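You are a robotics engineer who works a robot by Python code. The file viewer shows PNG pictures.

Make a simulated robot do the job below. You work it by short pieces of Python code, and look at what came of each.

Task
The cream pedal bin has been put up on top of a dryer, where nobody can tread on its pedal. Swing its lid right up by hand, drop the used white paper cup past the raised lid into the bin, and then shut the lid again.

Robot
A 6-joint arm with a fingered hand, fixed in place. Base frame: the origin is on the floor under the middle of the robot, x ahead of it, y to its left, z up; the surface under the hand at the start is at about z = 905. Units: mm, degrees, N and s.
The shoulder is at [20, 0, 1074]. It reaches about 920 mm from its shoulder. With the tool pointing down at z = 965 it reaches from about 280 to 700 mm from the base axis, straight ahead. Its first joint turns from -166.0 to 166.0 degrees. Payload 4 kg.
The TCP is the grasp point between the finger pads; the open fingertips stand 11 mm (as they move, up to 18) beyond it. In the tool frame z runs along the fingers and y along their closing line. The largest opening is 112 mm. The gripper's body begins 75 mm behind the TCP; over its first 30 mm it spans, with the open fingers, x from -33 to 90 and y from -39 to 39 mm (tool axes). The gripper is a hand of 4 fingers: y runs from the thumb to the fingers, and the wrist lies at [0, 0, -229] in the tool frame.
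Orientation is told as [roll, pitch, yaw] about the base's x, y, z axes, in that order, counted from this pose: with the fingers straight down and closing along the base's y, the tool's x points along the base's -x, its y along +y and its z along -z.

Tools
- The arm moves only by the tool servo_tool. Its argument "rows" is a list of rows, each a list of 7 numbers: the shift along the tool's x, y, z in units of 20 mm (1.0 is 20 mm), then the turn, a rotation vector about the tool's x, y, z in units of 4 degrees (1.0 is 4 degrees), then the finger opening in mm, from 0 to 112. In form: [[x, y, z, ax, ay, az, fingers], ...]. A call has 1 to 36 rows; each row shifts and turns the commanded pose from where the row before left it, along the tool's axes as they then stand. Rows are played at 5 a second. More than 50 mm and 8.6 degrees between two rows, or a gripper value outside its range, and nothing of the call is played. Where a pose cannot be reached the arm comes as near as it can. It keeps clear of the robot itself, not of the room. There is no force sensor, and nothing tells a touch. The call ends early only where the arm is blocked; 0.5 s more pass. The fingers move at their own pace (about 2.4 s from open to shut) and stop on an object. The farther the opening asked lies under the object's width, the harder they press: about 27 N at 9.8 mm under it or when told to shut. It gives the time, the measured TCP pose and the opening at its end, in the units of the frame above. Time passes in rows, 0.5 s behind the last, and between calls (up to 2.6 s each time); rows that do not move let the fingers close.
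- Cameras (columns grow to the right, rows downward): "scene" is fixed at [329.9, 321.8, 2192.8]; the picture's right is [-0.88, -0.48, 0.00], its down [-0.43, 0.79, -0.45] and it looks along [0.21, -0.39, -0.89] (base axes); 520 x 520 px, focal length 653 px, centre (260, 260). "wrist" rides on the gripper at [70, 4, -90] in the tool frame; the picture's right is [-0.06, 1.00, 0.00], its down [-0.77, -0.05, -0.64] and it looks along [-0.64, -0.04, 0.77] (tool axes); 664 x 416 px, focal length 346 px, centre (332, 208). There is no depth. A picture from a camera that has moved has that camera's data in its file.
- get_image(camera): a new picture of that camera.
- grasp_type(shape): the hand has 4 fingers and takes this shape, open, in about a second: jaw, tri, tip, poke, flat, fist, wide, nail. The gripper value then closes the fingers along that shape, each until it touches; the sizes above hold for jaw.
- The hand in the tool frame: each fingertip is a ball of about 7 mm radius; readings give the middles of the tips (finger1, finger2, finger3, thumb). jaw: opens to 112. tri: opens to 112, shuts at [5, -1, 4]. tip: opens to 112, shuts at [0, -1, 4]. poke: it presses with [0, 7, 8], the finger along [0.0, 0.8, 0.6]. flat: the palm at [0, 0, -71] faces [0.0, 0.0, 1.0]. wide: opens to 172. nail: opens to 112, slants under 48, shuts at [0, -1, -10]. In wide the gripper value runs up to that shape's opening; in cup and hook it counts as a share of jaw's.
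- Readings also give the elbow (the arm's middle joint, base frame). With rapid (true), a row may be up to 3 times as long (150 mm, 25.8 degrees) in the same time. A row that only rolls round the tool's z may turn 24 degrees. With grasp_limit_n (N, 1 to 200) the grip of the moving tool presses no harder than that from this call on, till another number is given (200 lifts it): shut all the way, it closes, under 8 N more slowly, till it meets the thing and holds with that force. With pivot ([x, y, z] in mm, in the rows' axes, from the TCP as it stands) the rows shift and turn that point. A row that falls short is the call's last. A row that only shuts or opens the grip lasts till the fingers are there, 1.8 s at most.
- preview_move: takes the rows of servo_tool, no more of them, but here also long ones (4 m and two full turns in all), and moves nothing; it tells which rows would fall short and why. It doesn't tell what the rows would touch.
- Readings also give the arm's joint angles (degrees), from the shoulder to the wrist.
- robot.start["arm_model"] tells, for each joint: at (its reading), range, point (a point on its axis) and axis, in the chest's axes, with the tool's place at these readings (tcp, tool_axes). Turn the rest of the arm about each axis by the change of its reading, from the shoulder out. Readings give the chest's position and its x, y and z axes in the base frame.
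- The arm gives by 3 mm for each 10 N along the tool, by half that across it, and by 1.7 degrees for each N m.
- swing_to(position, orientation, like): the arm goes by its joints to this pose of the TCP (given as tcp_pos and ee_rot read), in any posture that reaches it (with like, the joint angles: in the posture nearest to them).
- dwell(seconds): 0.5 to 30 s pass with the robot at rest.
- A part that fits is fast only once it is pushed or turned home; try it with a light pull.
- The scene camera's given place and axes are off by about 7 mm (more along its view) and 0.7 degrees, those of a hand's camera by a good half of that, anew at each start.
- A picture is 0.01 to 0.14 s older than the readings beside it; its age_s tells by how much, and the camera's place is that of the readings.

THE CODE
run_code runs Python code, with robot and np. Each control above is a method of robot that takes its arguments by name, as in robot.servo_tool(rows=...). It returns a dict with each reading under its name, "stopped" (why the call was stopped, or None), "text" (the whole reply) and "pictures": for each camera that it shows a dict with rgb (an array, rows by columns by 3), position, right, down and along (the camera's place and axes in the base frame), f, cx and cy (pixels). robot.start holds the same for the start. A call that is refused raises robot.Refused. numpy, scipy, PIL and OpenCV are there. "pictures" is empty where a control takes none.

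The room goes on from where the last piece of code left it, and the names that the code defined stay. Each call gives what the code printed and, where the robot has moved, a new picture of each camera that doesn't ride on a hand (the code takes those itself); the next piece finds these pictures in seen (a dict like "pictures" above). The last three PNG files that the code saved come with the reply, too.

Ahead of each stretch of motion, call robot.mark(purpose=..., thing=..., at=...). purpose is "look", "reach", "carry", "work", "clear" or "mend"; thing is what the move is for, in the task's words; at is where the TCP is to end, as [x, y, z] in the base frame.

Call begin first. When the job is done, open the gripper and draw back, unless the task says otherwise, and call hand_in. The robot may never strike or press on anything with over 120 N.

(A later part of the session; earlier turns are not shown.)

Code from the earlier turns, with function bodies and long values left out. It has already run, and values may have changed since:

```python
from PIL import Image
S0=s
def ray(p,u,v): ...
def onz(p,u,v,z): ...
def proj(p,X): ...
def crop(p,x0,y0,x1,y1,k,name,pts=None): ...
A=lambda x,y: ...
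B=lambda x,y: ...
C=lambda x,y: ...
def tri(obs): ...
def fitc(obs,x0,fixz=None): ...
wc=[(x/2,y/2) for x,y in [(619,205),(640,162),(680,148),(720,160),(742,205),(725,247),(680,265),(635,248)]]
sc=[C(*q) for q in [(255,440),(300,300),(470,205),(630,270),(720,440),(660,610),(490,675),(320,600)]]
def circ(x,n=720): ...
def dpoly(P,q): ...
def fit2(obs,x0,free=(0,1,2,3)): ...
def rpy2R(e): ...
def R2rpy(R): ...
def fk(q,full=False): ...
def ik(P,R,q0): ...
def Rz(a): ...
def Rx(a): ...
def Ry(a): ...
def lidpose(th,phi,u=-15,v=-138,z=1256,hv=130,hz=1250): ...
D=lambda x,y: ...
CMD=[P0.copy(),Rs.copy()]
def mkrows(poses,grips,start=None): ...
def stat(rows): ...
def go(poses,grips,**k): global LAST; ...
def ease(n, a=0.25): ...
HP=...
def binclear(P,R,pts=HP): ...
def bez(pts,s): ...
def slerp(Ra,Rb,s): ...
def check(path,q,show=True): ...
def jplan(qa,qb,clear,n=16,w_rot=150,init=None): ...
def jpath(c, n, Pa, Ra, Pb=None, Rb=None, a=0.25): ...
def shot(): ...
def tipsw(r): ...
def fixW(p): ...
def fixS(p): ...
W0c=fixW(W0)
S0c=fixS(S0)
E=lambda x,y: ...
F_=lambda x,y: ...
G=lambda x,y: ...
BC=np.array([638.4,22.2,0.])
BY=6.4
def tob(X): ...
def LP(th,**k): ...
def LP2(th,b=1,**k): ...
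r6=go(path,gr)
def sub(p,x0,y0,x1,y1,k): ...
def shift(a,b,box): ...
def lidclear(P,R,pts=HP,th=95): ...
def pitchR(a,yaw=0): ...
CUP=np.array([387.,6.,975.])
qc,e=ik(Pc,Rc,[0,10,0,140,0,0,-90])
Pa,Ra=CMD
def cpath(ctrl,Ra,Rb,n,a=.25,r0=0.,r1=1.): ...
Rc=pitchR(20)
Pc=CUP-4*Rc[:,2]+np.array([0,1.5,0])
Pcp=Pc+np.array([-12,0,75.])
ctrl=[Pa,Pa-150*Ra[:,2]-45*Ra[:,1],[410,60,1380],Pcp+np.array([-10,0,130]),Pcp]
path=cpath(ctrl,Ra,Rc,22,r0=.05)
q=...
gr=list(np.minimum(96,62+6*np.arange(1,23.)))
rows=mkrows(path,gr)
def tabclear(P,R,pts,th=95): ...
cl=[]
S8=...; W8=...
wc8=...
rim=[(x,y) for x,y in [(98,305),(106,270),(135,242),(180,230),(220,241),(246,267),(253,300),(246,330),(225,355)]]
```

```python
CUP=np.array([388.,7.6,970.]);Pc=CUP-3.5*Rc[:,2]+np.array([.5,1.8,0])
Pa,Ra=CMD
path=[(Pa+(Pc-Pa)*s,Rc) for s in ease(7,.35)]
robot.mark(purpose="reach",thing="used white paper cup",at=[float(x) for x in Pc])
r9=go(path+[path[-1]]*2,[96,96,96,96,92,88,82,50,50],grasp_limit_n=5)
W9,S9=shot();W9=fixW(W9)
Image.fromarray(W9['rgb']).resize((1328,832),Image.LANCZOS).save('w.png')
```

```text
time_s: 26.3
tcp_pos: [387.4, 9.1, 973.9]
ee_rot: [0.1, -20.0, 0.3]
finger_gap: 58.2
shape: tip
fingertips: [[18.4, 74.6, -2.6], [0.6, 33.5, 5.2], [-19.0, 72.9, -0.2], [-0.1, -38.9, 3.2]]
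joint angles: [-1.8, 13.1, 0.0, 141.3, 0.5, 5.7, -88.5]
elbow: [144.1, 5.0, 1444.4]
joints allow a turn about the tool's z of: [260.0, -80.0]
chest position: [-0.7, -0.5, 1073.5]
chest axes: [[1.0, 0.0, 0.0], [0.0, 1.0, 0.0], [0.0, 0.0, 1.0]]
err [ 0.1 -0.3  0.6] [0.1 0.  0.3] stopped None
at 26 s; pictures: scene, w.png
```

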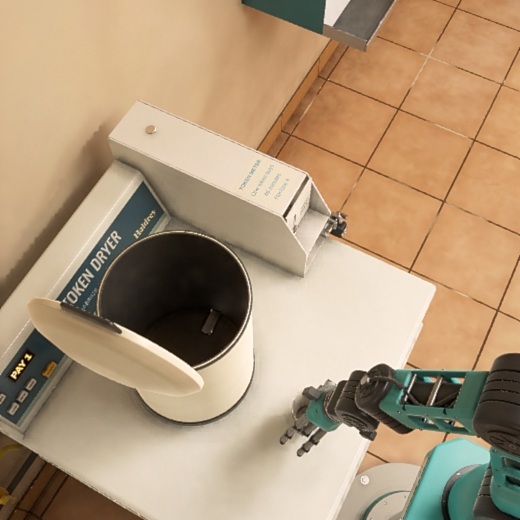

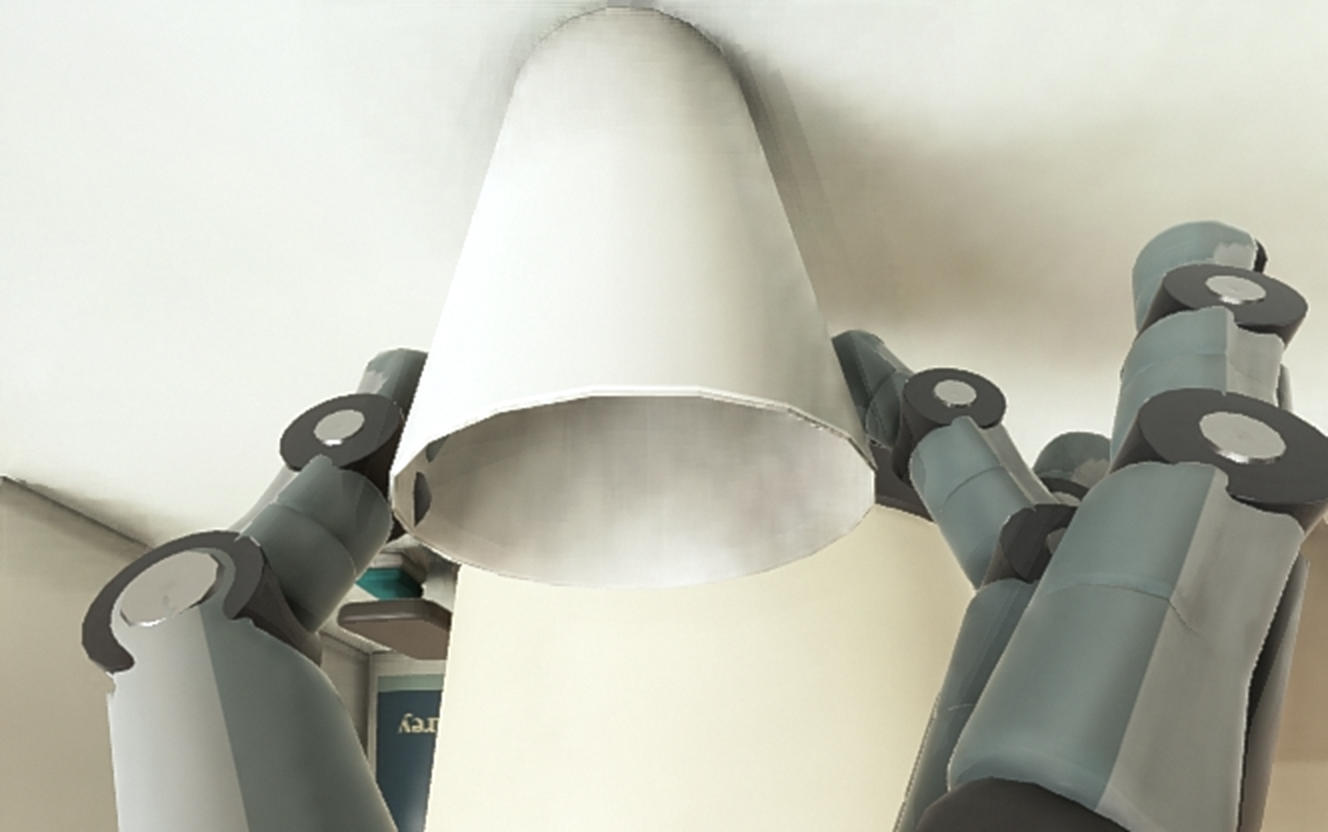

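```python
Rd=pitchR(38);Pd=np.array([628,14,1312.])
Pa,Ra=CMD
ctrl=[Pa,Pa+np.array([-5,0,200]),[370,10,1430],[560,13,1430],Pd]
path=cpath(ctrl,Ra,Rd,22,r0=.15)
def rimclear(X):
    dr=np.hypot(X[:,0]-BC[0],X[:,1]-BC[1])-122;dz=np.maximum(X[:,2]-1254,0);return np.min(np.hypot(dr,dz))
cupw=np.vstack([circ([388,7.6,25,905],16),circ([388,7.6,37,994],16)]);cupT=(cupw-Pa)@Ra
q=np.array(r9['joint angles']);m=[]
for p,r in path:
    q,e=ik(p,r,q);m.append([rimclear(p+cupT@r.T),rimclear(p+HP@r.T),lidclear(p,r)]);print(p,q,round(e,1),np.array(m[-1]))
rows=mkrows(path,[50]*22);print(stat(rows));t=robot.preview_move(rows=rows)['text'];print(t)
if np.min(m)>20 and t.startswith('every'):
    robot.mark(purpose="carry",thing="used white paper cup",at=[float(x) for x in Pd])
    r10=go(path,50)
    W10,S10=shot();W10=fixW(W10)
    Image.fromarray(W10['rgb']).resize((1328,832),Image.LANCZOS).save('w.png')
    crop(S10,0,190,320,470,4,'a.png')
```

```text
[387.2   9.4 976.6] [ -2.2  12.6   0.  140.7   0.7   6.6 -88.1] 0.0 [ 92.  108.8 262. ]
[387.    9.4 986.4] [ -2.2  11.1   0.  140.    0.7   8.9 -88.1] 0.0 [ 92.2 109.  255.2]
[ 386.6    9.4 1002.9] [ -2.2   8.7   0.  138.8   0.8  12.6 -88.1] 0.0 [ 92.6 109.4 244.1]
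[ 386.     9.4 1025.9] [ -2.2   5.6   0.  136.7   0.8  17.7 -88.2] 0.0 [ 93.1 109.9 229.4]
[ 385.6    9.4 1055.5] [ -2.2   2.    0.  133.7   0.8  24.3 -88.3] 0.0 [ 93.5 110.3 211.6]
[ 385.8    9.5 1091.7] [ -2.2  -1.5   0.  129.5   0.9  31.8 -88.4] 0.0 [ 93.5 110.2 192.2]
[ 386.9    9.6 1127.8] [ -2.3  -4.3   0.  125.    1.   38.5 -88.5] 0.0 [ 92.6 109.2 176. ]
[ 389.3    9.7 1163.9] [ -2.4  -6.3   0.  120.1   1.2  44.4 -88.7] 0.0 [ 90.6 107.  152.2]
[ 393.5    9.8 1199.9] [ -2.5  -7.7   0.  114.8   1.5  49.6 -88.9] 0.0 [ 86.9 103.2 130.1]
[ 399.9   10.  1235.5] [ -2.6  -8.2   0.  109.1   1.9  54.3 -89.2] 0.0 [ 81.3  97.3 109.9]
[ 409.3   10.2 1270.4] [ -2.8  -7.8   0.  102.7   2.4  58.5 -89.6] 0.0 [74.2 91.4 87.8]
[ 422.7   10.5 1304. ] [ -2.9  -6.5   0.   95.7   3.   62.2 -90.1] 0.0 [58.7 95.1 63. ]
[ 441.4   10.9 1334.9] [ -3.1  -3.9   0.   88.    3.8  65.5 -90.8] 0.0 [42.1 99.8 40.9]
[ 466.8   11.4 1360.4] [ -3.2  -0.2   0.   79.7   4.6  68.2 -91.6] 0.0 [ 46.3 106.6  30. ]
[ 499.2   11.9 1376.2] [ -3.2   4.6   0.   71.6   5.1  69.7 -92.2] 0.0 [ 54.6 111.1  34.3]
[ 535.    12.5 1378.6] [ -3.    9.6   0.   65.2   4.9  69.5 -92.2] 0.0 [ 53.8 100.   28.6]
[ 569.5   13.1 1368. ] [ -2.7  14.1   0.   61.7   4.2  67.4 -91.7] 0.0 [64.  85.5 31. ]
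[ 594.3   13.5 1352. ] [ -2.5  17.    0.   61.    3.5  64.6 -91.2] 0.0 [77.3 71.1 32. ]
[ 610.8   13.7 1336. ] [ -2.3  18.8   0.   61.5   3.   61.9 -90.8] 0.0 [86.6 58.8 32.2]
[ 620.9   13.9 1323.1] [ -2.3  19.9   0.   62.4   2.8  59.8 -90.6] 0.0 [86.5 49.9 32.1]
[ 626.3   14.  1314.8] [ -2.2  20.5   0.   63.1   2.6  58.4 -90.5] 0.0 [83.7 44.9 31.9]
[ 628.   14. 1312.] [ -2.2  20.7   0.   63.3   2.6  58.  -90.4] 0.0 [82.5 43.3 31.8]
(22, np.float64(36.2), np.float64(1.9))
every row is in reach
fingertips at the last pose, as now bent (base frame): [[610.0, 89.0, 1302.0], [630.0, 47.0, 1309.0], [641.0, 87.0, 1324.0], [628.0, -25.0, 1310.0]]
time_s: 31.1
tcp_pos: [626.0, 13.3, 1311.3]
ee_rot: [0.2, -37.9, 0.0]
finger_gap: 54.3
shape: tip
fingertips: [[18.7, 69.1, 1.3], [-0.5, 31.0, 3.9], [-19.0, 72.9, -0.2], [0.2, -38.1, 2.8]]
joint angles: [-1.9, 20.3, 0.0, 64.0, 2.0, 57.8, -90.1]
elbow: [189.4, 7.0, 1424.1]
joints allow a turn about the tool's z of: [260.0, -80.0]
chest position: [-0.7, -0.5, 1073.5]
chest axes: [[1.0, 0.0, 0.0], [0.0, 1.0, 0.0], [0.0, 0.0, 1.0]]
err [-2.  -0.7 -0.7] [0.2 0.1 0.1] stopped None
at 31 s; pictures: scene, w.png, a.png
```

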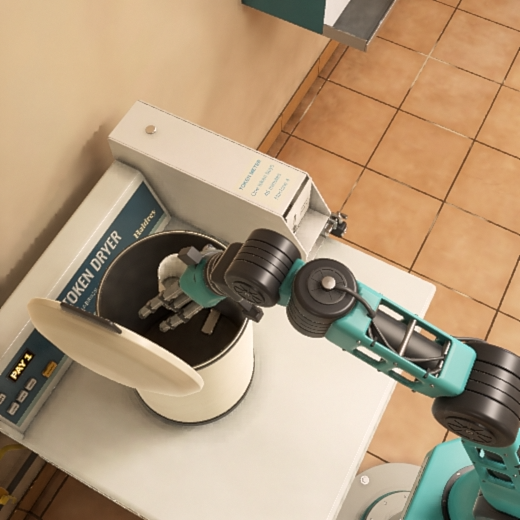

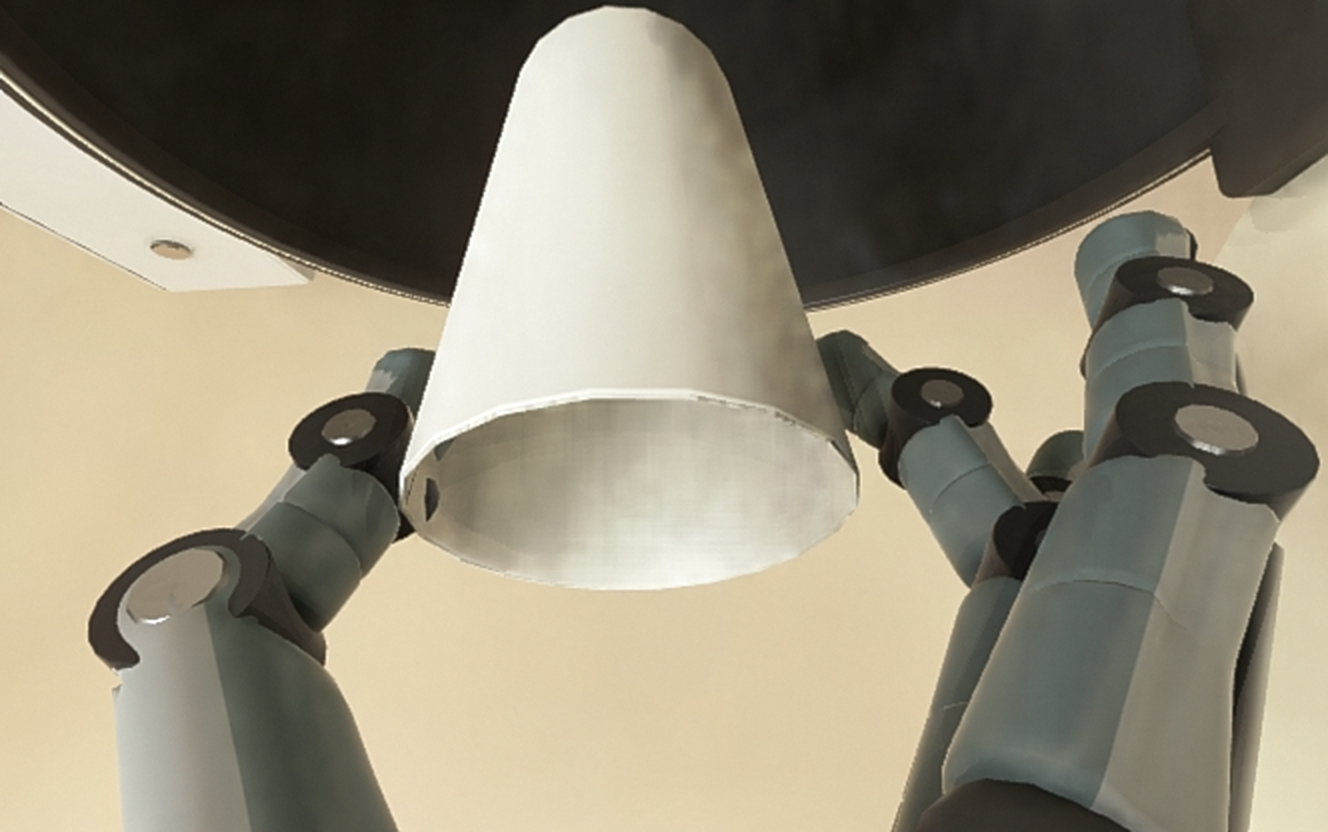

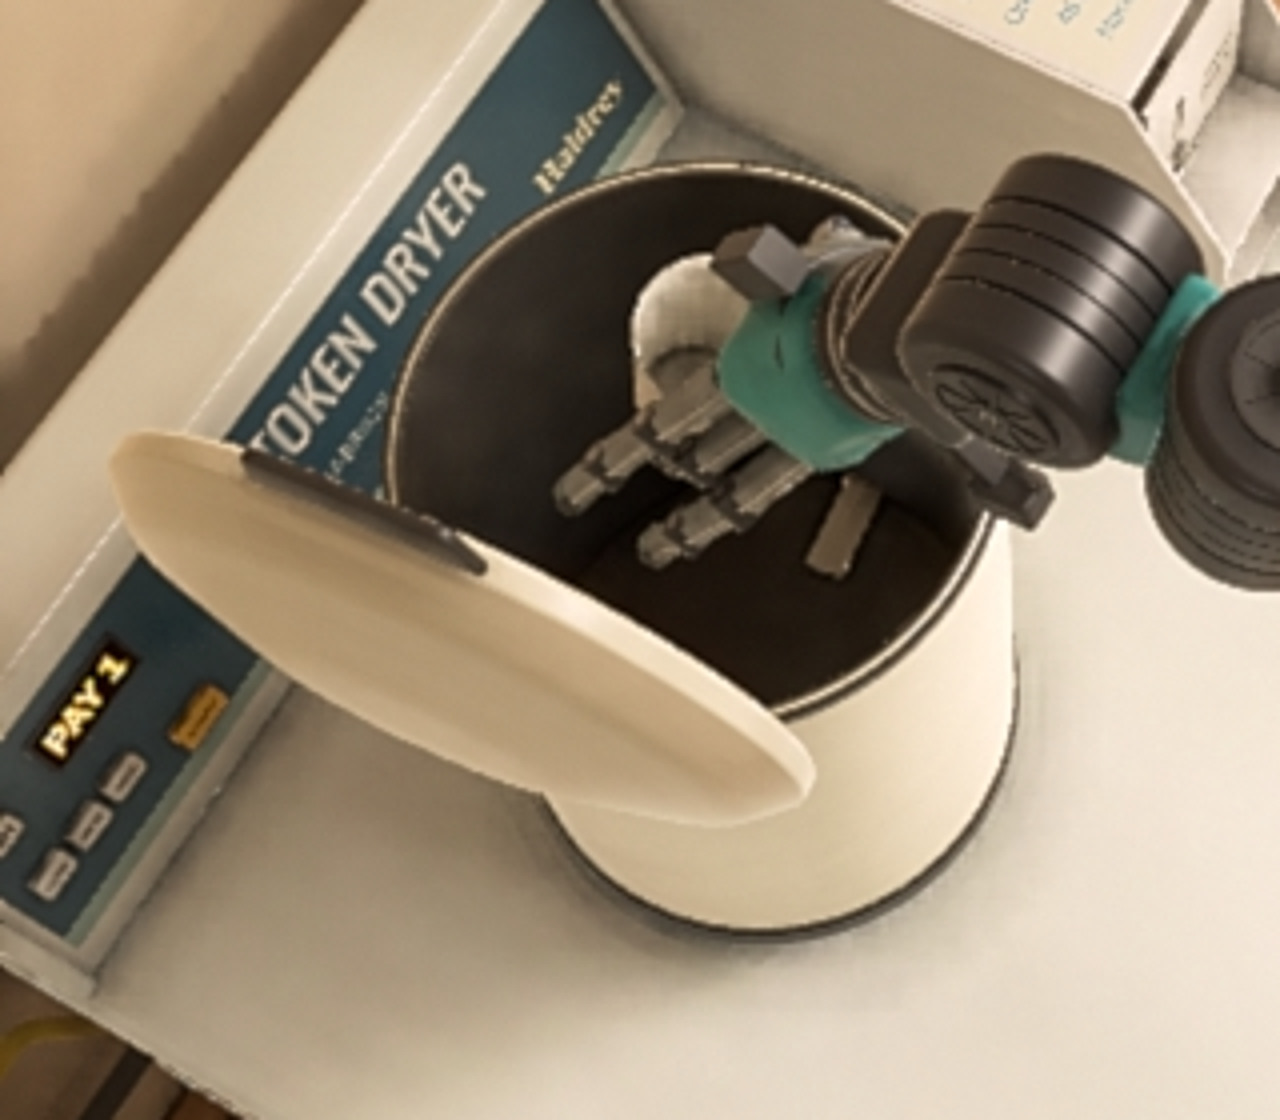

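```python
robot.mark(purpose="clear",thing="used white paper cup",at=[float(x) for x in Pd])
r11=go([(Pd,Rd)],92)
W11,S11=shot();W11=fixW(W11)
Image.fromarray(W11['rgb']).resize((1328,832),Image.LANCZOS).save('w.png')
crop(S11,0,190,320,470,4,'a.png')
```

```text
time_s: 32.9
tcp_pos: [625.9, 13.3, 1311.6]
ee_rot: [0.2, -37.9, 0.0]
finger_gap: 92.8
shape: tip
fingertips: [[18.8, 85.9, -10.3], [-0.8, 52.6, 4.3], [-18.8, 86.1, -11.1], [-0.6, -53.5, 2.4]]
joint angles: [-1.9, 20.3, 0.0, 63.9, 2.0, 57.8, -90.2]
elbow: [189.4, 7.0, 1424.1]
joints allow a turn about the tool's z of: [260.0, -80.0]
chest position: [-0.7, -0.5, 1073.5]
chest axes: [[1.0, 0.0, 0.0], [0.0, 1.0, 0.0], [0.0, 0.0, 1.0]]
err [-2.1 -0.7 -0.4] [0.2 0.1 0.1] stopped None
at 33 s; pictures: scene, w.png, a.png
```

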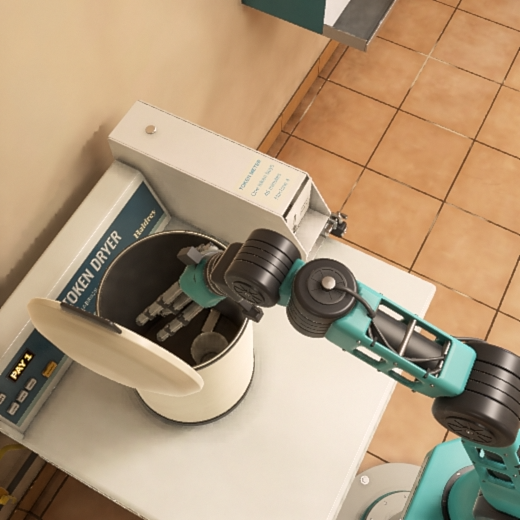

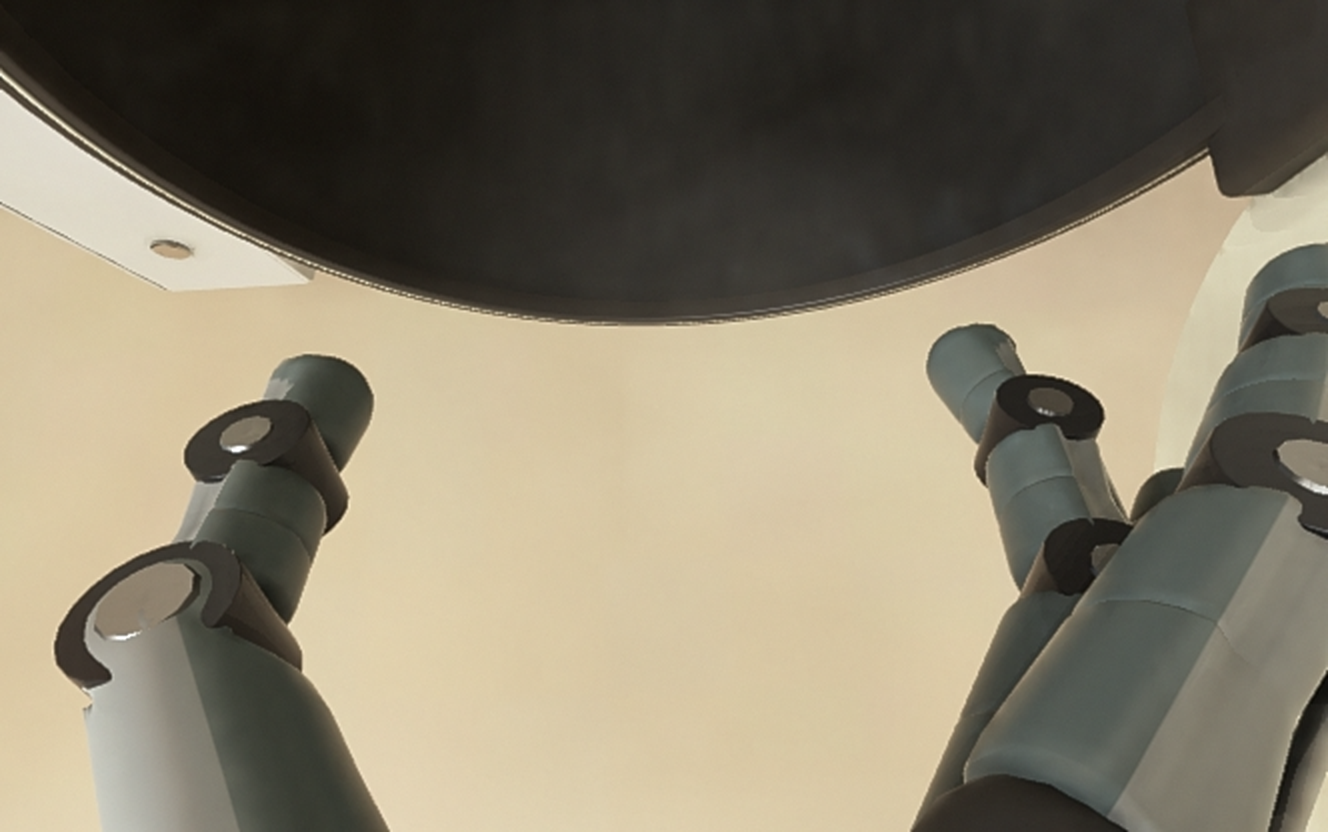

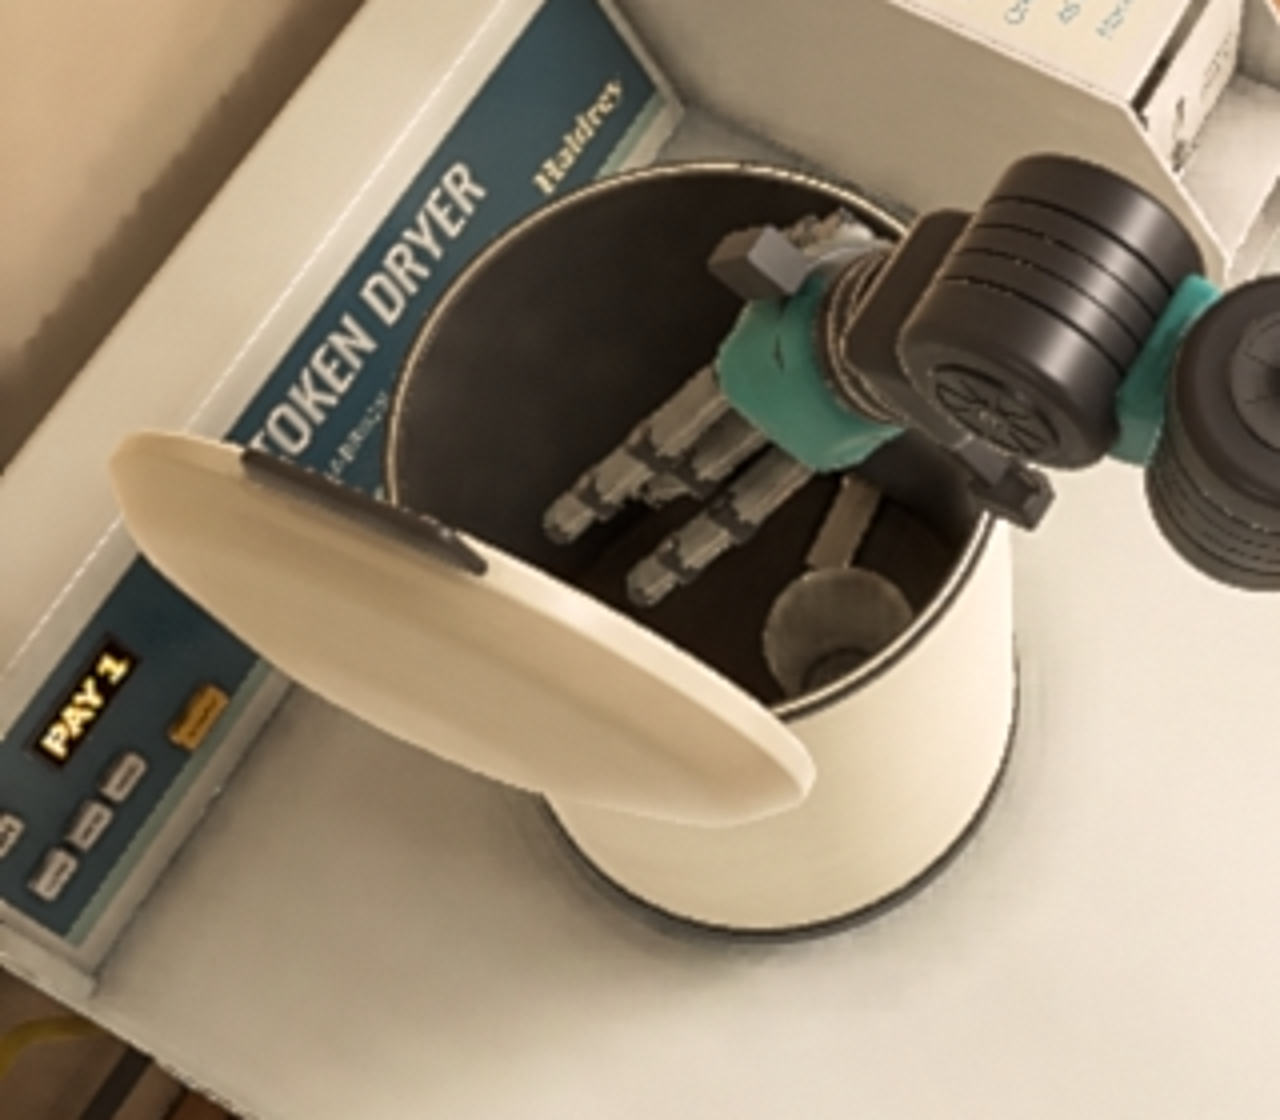

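```python
Pt,Rt=LP2(94.8);Pt=Pt+np.array([1.5,0,0.5])
Pa,Ra=CMD
ctrl=[Pa,[590,5,1440],[520,30,1580],Pt-110*Rt[:,2],Pt-85*Rt[:,2],Pt-22*Rt[:,2]-0*Rt[:,0]]
ctrl[-1]=Pt
path=cpath(ctrl,Ra,Rt,22,a=.3,r0=0.,r1=.7)
gr=list(np.maximum(32,92-5*np.arange(1,23.)))
def hand(g):
    return np.array([[0,g/2+7,4],[0,-g/2-9,3],[0,g/2+22,-15],[0,-g/2-24,-15],[0,g/2+35,-40],[0,-g/2-37,-40],[19,84,-8],[-19,84,-8],[19,65,-40],[-19,65,-40]])
body=np.array([[x,y,z] for x in(-33,33) for y in(-39,39) for z in(-75,-116)]+[[x,y,z] for x in(55,90) for y in(-15,20) for z in(-75,-110)])
q=np.array(r11['joint angles']);m=[]
for (p,r),g in zip(path,gr):
    q,e=ik(p,r,q);m.append([tabclear(p,r,hand(g)).min()-7,lidclear(p,r,hand(g))-7,lidclear(p,r,body),rimclear(p+HP@r.T)]);print(p,q,round(e,1),np.array(m[-1]))
rows=mkrows(path,gr);print(stat(rows));t=robot.preview_move(rows=rows)['text'];print(t)
```

```text
[ 627.4   13.9 1313.9] [ -2.2  20.7   0.   63.    2.6  58.3 -90.5] 0.0 [155.3  35.9  85.5  44.6]
[ 625.7   13.5 1319.5] [ -2.2  20.6   0.   62.1   2.6  59.3 -90.6] 0.0 [150.6  36.6  86.1  48.5]
[ 622.8   13.1 1329. ] [ -2.1  20.3   0.   60.9   2.6  60.5 -90.7] 0.0 [142.9  37.5  87.1  55.4]
[ 618.5   12.7 1342.1] [ -2.1  19.7   0.   59.6   2.5  61.6 -90.9] 0.0 [132.3  38.5  88.1  65.8]
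[ 612.7   12.8 1358.9] [ -2.   18.5   0.   58.8   2.4  62.  -91.2] 0.0 [119.2  39.3  89.   79.6]
[ 605.2   13.7 1379.3] [ -2.   16.7   0.   58.9   2.   61.3 -91.5] 0.0 [104.3  39.4  89.1  96.7]
[ 596.    16.2 1403.1] [ -2.2  14.    0.   60.1   1.5  59.1 -91.9] 0.0 [ 89.4  38.1  87.9 117.2]
[ 586.1   20.5 1426.8] [ -2.6  11.1   0.   62.    1.2  55.8 -92.4] 0.0 [ 68.9  35.   87.  138. ]
[ 575.9   27.  1449.9] [ -3.4   8.3   0.   64.1   1.4  52.2 -93.2] 0.0 [ 52.3  29.8  88.2 159. ]
[ 565.4   35.8 1472. ] [ -4.8   5.7   0.   65.9   2.4  48.6 -94.2] 0.0 [ 43.4  22.   91.  179.9]
[ 555.    47.6 1492.8] [ -7.2   3.5   0.   67.2   4.6  45.6 -95.7] 0.0 [ 44.1  13.7  95.  200.6]
[ 545.1   62.9 1511.4] [-10.7   2.    0.   67.4   8.4  43.4 -97.7] 0.0 [ 48.6  21.9  99.9 218.9]
[ 536.5   81.9 1526.9] [ -15.7    1.5    0.    66.3   14.3   42.5 -100.7] 0.0 [ 58.5  37.9 102.9 232. ]
[ 531.   104.8 1537.7] [ -22.     2.6    0.    63.1   22.4   42.9 -104.7] 0.0 [ 61.9  49.3 100.8 242.9]
[ 532.1  130.3 1541.6] [ -28.     5.3    0.    58.2   30.9   43.6 -109.2] 0.0 [ 52.6  52.8  96.3 247.9]
[ 544.7  151.6 1536.9] [ -30.9    8.8    0.    54.4   34.8   43.2 -111. ] 0.0 [ 38.2  44.3  81.9 241.7]
[ 562.5  161.2 1529.4] [ -30.7   11.6    0.    52.2   34.2   42.8 -110.4] 0.0 [ 22.9  30.7  62.2 230.6]
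[ 578.7  164.9 1523.1] [ -29.6   13.8    0.    50.5   32.6   42.6 -109.5] 0.0 [ 14.   19.9  44.9 221. ]
[ 591.5  166.5 1518.3] [ -28.7   15.5    0.    49.1   31.3   42.6 -108.8] 0.0 [ 13.5  12.3  31.4 213.9]
[ 600.8  167.4 1514.9] [ -28.    16.8    0.    47.9   30.4   42.7 -108.4] 0.0 [ 13.6   7.5  21.8 209.1]
[ 606.3  167.8 1512.9] [ -27.6   17.6    0.    47.1   29.9   42.7 -108.2] 0.0 [ 13.6   4.9  16.  206.4]
[ 608.2  168.  1512.2] [ -27.4   17.9    0.    46.8   29.7   42.8 -108.2] 0.0 [ 13.6   4.1  14.1 205.5]
(22, np.float64(26.1), np.float64(4.6))
every row is in reach
fingertips at the last pose, as now bent (base frame): [[581.0, 250.0, 1491.0], [605.0, 220.0, 1507.0], [594.0, 254.0, 1527.0], [615.0, 115.0, 1516.0]]
at 33 s; pictures: scene
```

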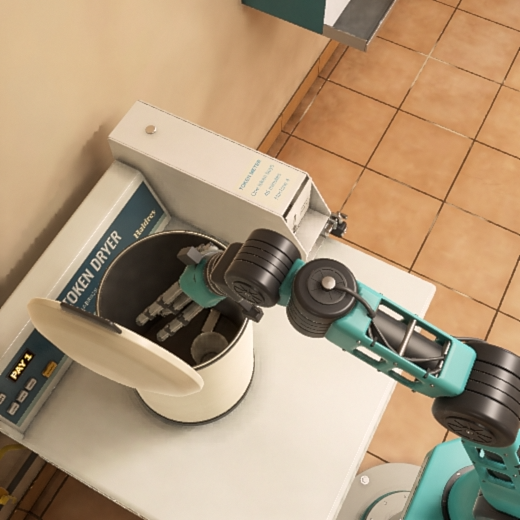

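```python
ctrl=[Pa,[580,-5,1440],[495,0,1590],Pt-115*Rt[:,2],Pt-85*Rt[:,2],Pt]
path=cpath(ctrl,Ra,Rt,22,a=.3,r0=0.,r1=.7)
m=np.array([[tabclear(p,r,hand(g)).min()-7,lidclear(p,r,hand(g))-7,lidclear(p,r,body)] for (p,r),g in zip(path,gr)]);print(m.T)
rows=mkrows(path,gr);print(stat(rows));t=robot.preview_move(rows=rows)['text'];print(t)
if m[:16].min()>20 and t.startswith('every'):
    robot.mark(purpose="reach",thing="lid of the pedal bin",at=[float(x) for x in Pt])
    r12=go(path,gr)
    W12,S12=shot();W12=fixW(W12)
    Image.fromarray(W12['rgb']).resize((1328,832),Image.LANCZOS).save('w.png')
    crop(S12,0,190,320,470,4,'a.png')
```

```text
[[155.3 150.7 143.3 133.2 120.9 107.7  92.3  75.1  63.5  59.9  62.2  65.8  73.1  72.7  58.6  41.2  24.5  14.4  13.4  13.6  13.6  13.6]
 [ 36.   37.1  38.8  40.8  43.   44.7  45.2  43.7  39.7  32.6  30.5  38.4  51.3  58.8  57.2  46.5  32.4  20.8  12.8   7.7   5.    4.1]
 [ 85.6  86.7  88.4  90.4  92.6  94.4  95.5  98.2 102.8 108.2 113.5 118.  118.7 112.  102.2  85.2  64.7  46.6  32.3  22.2  16.1  14.1]]
(22, np.float64(27.5), np.float64(4.6))
every row is in reach
fingertips at the last pose, as now bent (base frame): [[581.0, 250.0, 1491.0], [605.0, 220.0, 1507.0], [594.0, 255.0, 1527.0], [615.0, 115.0, 1516.0]]
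time_s: 37.6
tcp_pos: [605.9, 167.8, 1513.5]
ee_rot: [-13.8, -69.4, 19.1]
finger_gap: 33.6
shape: tip
fingertips: [[19.1, 81.9, -5.9], [-0.4, 22.8, 3.4], [-18.8, 86.1, -11.1], [-0.6, -24.5, 2.9]]
joint angles: [-27.7, 17.4, 0.0, 47.5, 30.2, 42.4, -108.2]
elbow: [155.3, 70.7, 1434.8]
joints allow a turn about the tool's z of: [280.0, -60.0]
chest position: [-0.7, -0.5, 1073.5]
chest axes: [[1.0, 0.0, 0.0], [0.0, 1.0, 0.0], [0.0, 0.0, 1.0]]
err [-2.3 -0.2  1.3] [-0.   0.1 -0.3] stopped None
at 38 s; pictures: scene, w.png, a.png
```

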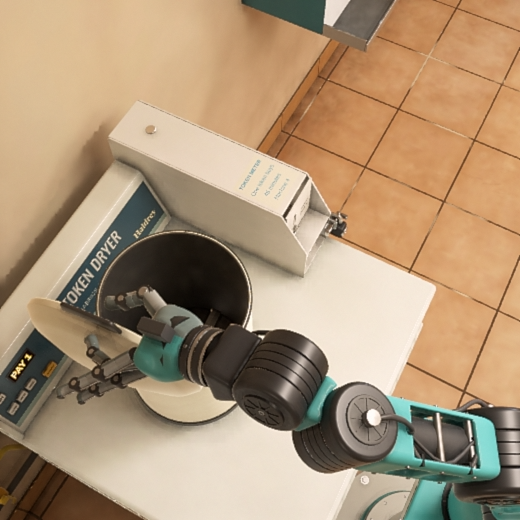

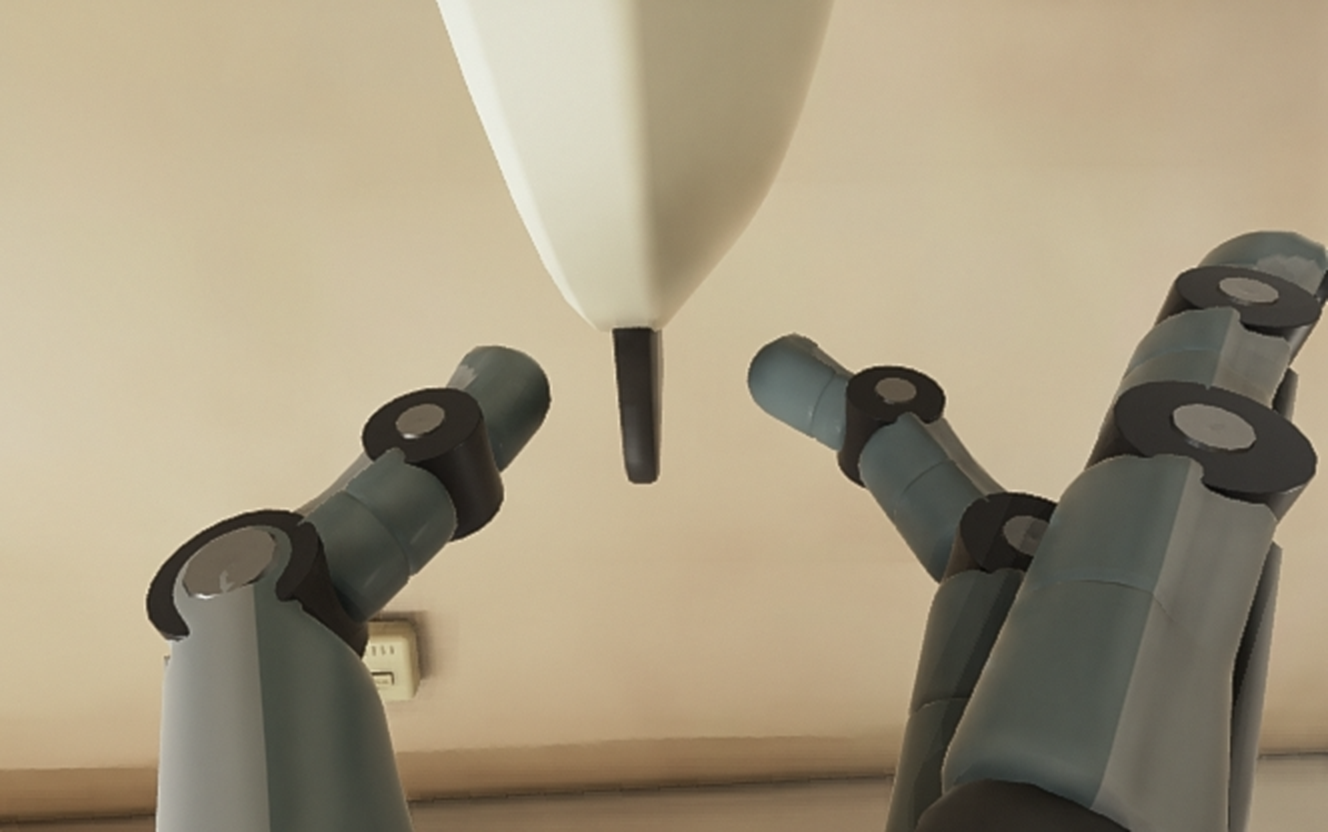

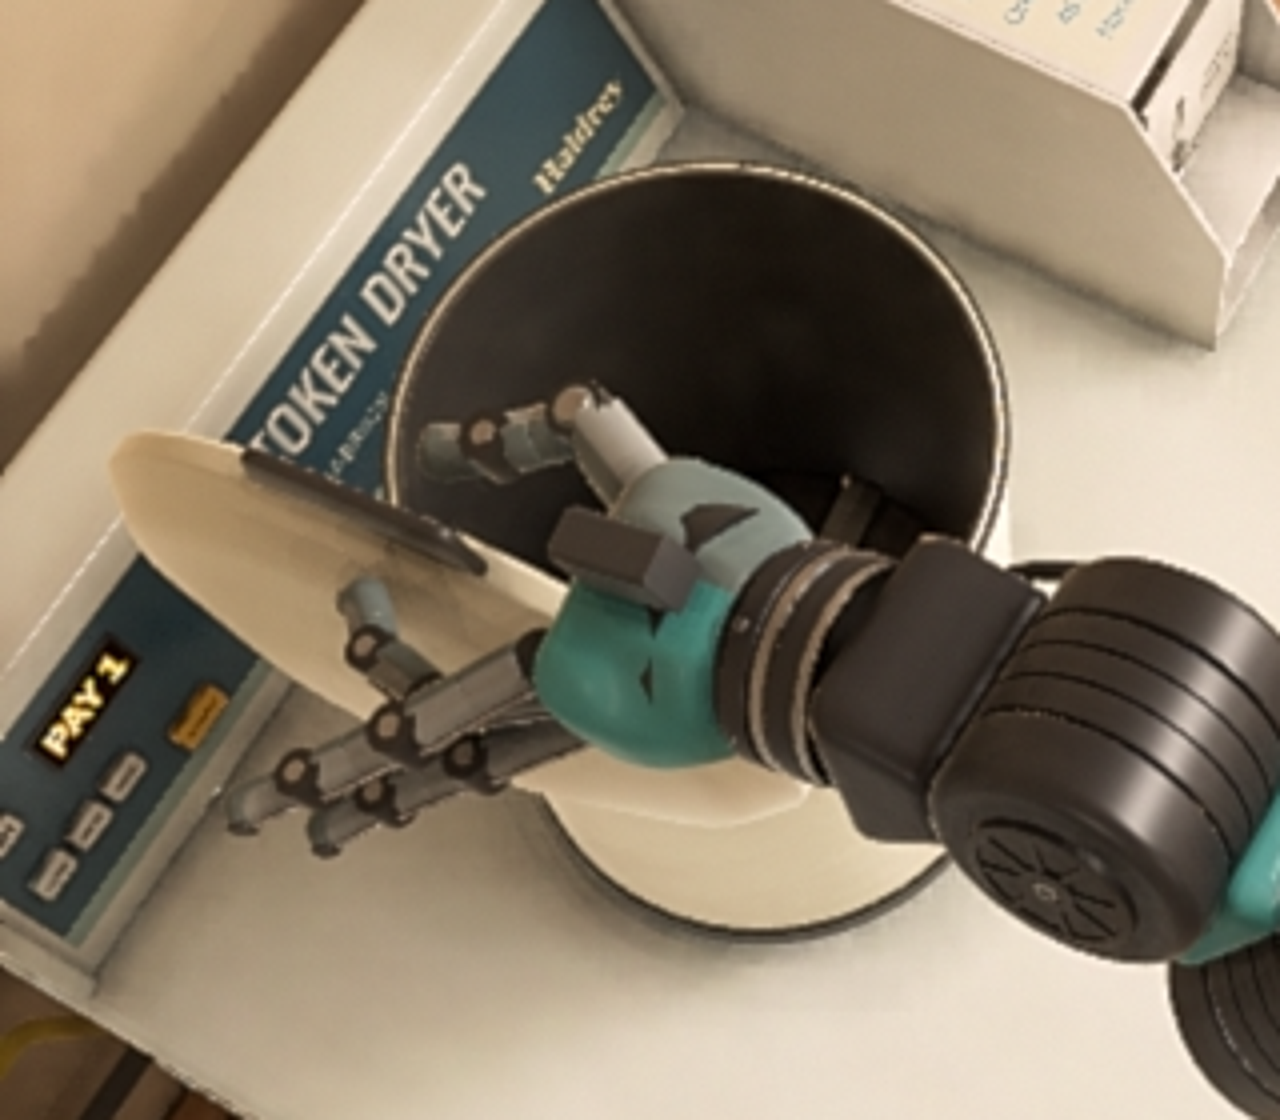

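```python
off=np.array([1.5,0,0.5]);off0=np.array([0.3,1.2,-0.3])
path=[(Pt,Rt)]
for s in ease(26,.3):
    p,r=LP2(94.8*(1-s));path.append((p+off*(1-s)+off0*s,r))
rows=mkrows(path,[8]*len(path));print(stat(rows));t=robot.preview_move(rows=rows)['text'];print(t)
if t.startswith('every'):
    robot.mark(purpose="work",thing="lid of the pedal bin",at=[float(x) for x in path[-1][0]])
    r13=go(path,8)
    W13,S13=shot();W13=fixW(W13)
    Image.fromarray(W13['rgb']).resize((1328,832),Image.LANCZOS).save('w.png')
    crop(S13,40,160,340,440,4,'a.png')
```

```text
(27, np.float64(23.5), np.float64(5.2))
every row is in reach
fingertips at the last pose, as now bent (base frame): [[623.0, -99.0, 1340.0], [641.0, -112.0, 1282.0], [637.0, -135.0, 1345.0], [640.0, -112.0, 1235.0]]
time_s: 44.3
tcp_pos: [637.8, -114.0, 1260.3]
ee_rot: [89.9, 0.1, -63.7]
finger_gap: 8.1
shape: tip
fingertips: [[18.9, 86.2, -9.5], [-0.3, 10.3, 3.7], [-19.2, 79.4, -4.7], [-0.2, -11.0, 3.0]]
joint angles: [36.5, 31.7, 0.0, 96.0, -67.7, -16.3, -34.4]
elbow: [209.8, -142.6, 1386.7]
joints allow a turn about the tool's z of: [200.0, -130.0]
chest position: [-0.7, -0.5, 1073.5]
chest axes: [[1.0, 0.0, 0.0], [0.0, 1.0, 0.0], [0.0, 0.0, 1.0]]
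err [-0.9 -0.   1.3] [ 0.   0.1 -0.1] stopped None
at 44 s; pictures: scene, w.png, a.png
```

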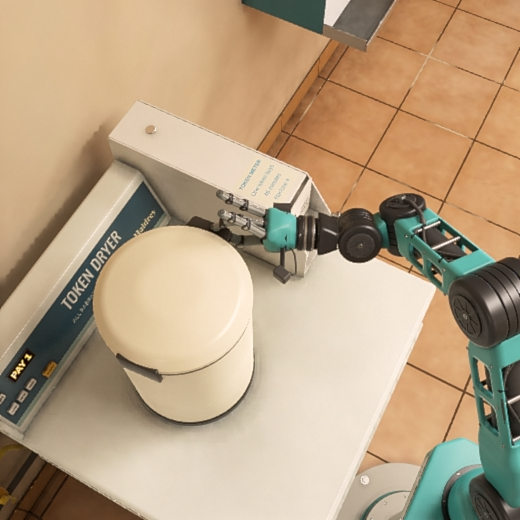

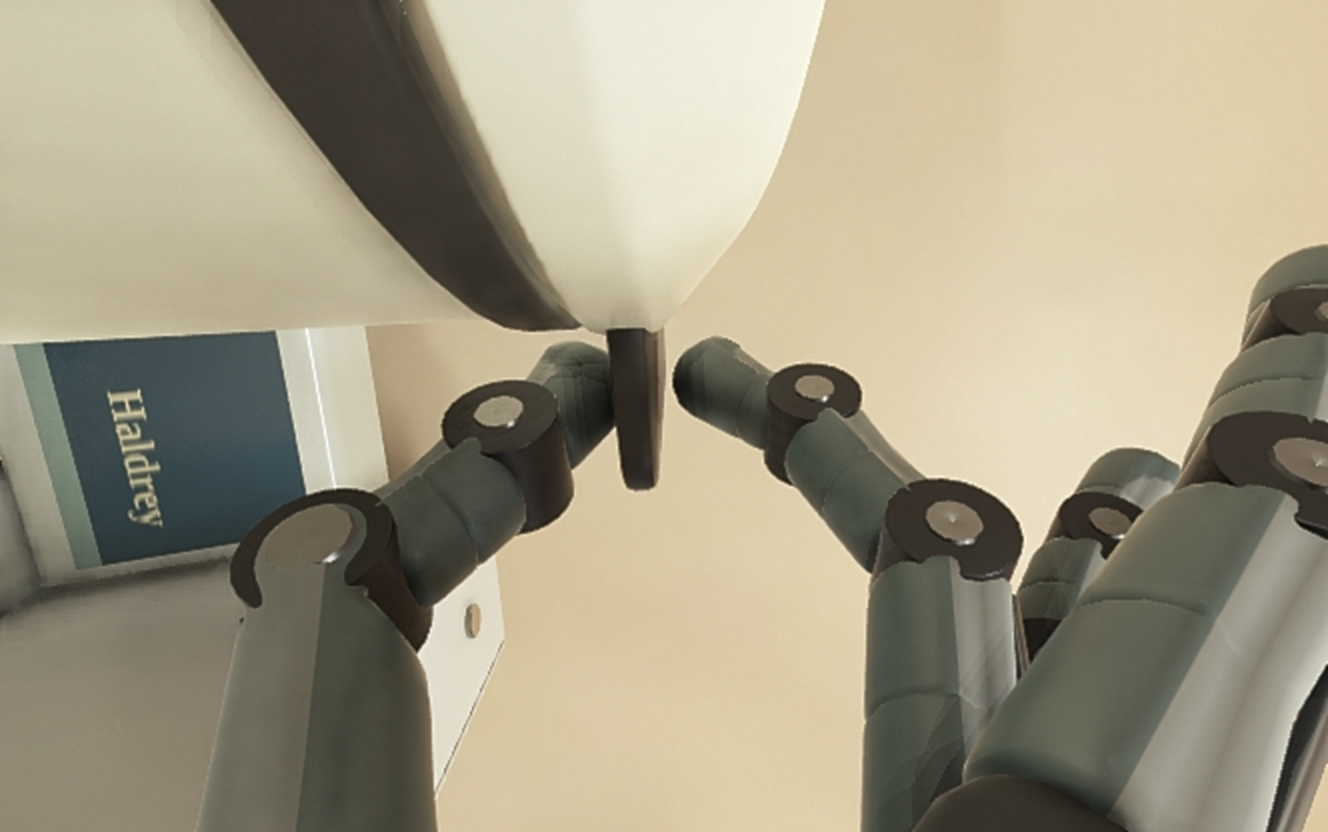

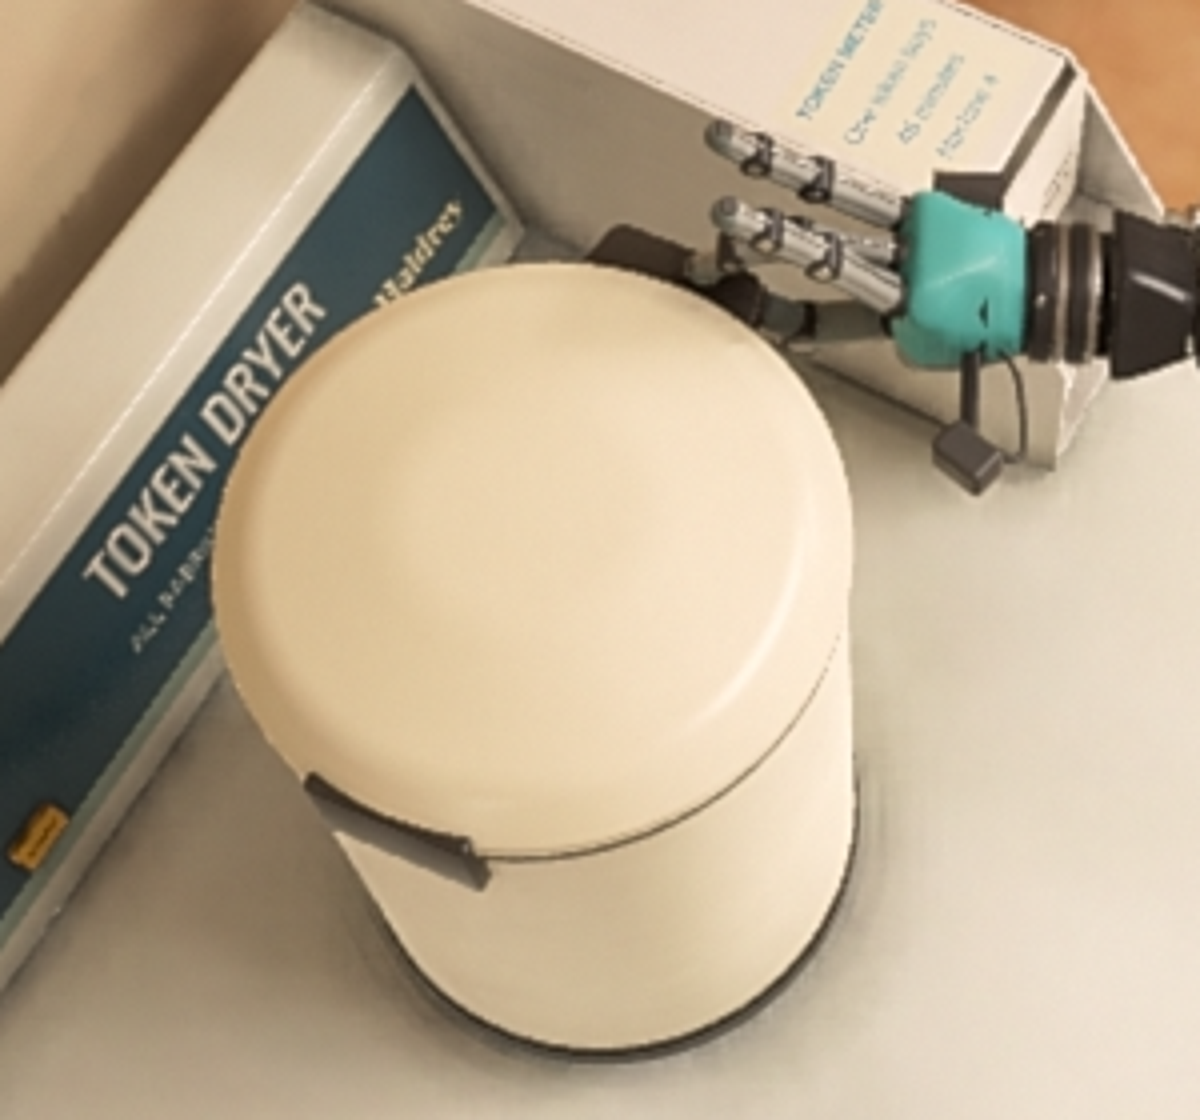

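```python
Pa,Ra=CMD
Re=Rz(-8)@Ra;Pe=Pa-125*Ra[:,2]-12*Ra[:,0]
path=[(Pa,Ra)]+cpath([Pa,Pa-50*Ra[:,2]-8*Ra[:,0],Pe],Ra,Re,10,a=.35,r0=.3)
gr=[22]+list(np.minimum(112,22+9.5*np.arange(1,11.)))
rows=mkrows(path,gr);print(stat(rows));t=robot.preview_move(rows=rows)['text'];print(t)
if t.startswith('every'):
    robot.mark(purpose="clear",thing="lid of the pedal bin",at=[float(x) for x in Pe])
    r14=go(path,gr)
    W14,S14=shot();W14=fixW(W14)
    Image.fromarray(W14['rgb']).resize((1328,832),Image.LANCZOS).save('w.png')
    Image.fromarray(np.hstack([sub(p,80,200,280,440,4) for p in (S0,S14)])).save('a.png')
    print('tab',shift(S0,S14,(180,210,235,245)),'hinge',shift(S0,S14,(110,345,175,390)),'foot',shift(S0,S14,(140,395,255,430)))
```

```text
(11, np.float64(19.1), np.float64(2.5))
every row is in reach
fingertips at the last pose, as now bent (base frame): [[515.0, -165.0, 1345.0], [535.0, -179.0, 1269.0], [532.0, -199.0, 1339.0], [534.0, -179.0, 1248.0]]
time_s: 47.4
tcp_pos: [530.1, -180.8, 1258.6]
ee_rot: [90.1, -0.1, -71.6]
finger_gap: 74.7
shape: tip
fingertips: [[18.9, 86.2, -9.5], [0.6, 45.6, 5.7], [-19.2, 79.4, -4.7], [0.1, -47.2, 2.4]]
joint angles: [51.9, 23.8, 0.0, 114.6, -76.7, -14.7, -46.7]
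elbow: [135.7, -148.0, 1415.2]
joints allow a turn about the tool's z of: [220.0, -120.0]
chest position: [-0.7, -0.5, 1073.5]
chest axes: [[1.0, 0.0, 0.0], [0.0, 1.0, 0.0], [0.0, 0.0, 1.0]]
err [-2.  -0.5 -0.4] [-0.1 -0.1  0. ] stopped None
tab [0.36, 0.25] hinge [0.08, 0.14] foot [0.41, 0.06]
at 48 s; pictures: scene, w.png, a.png
```

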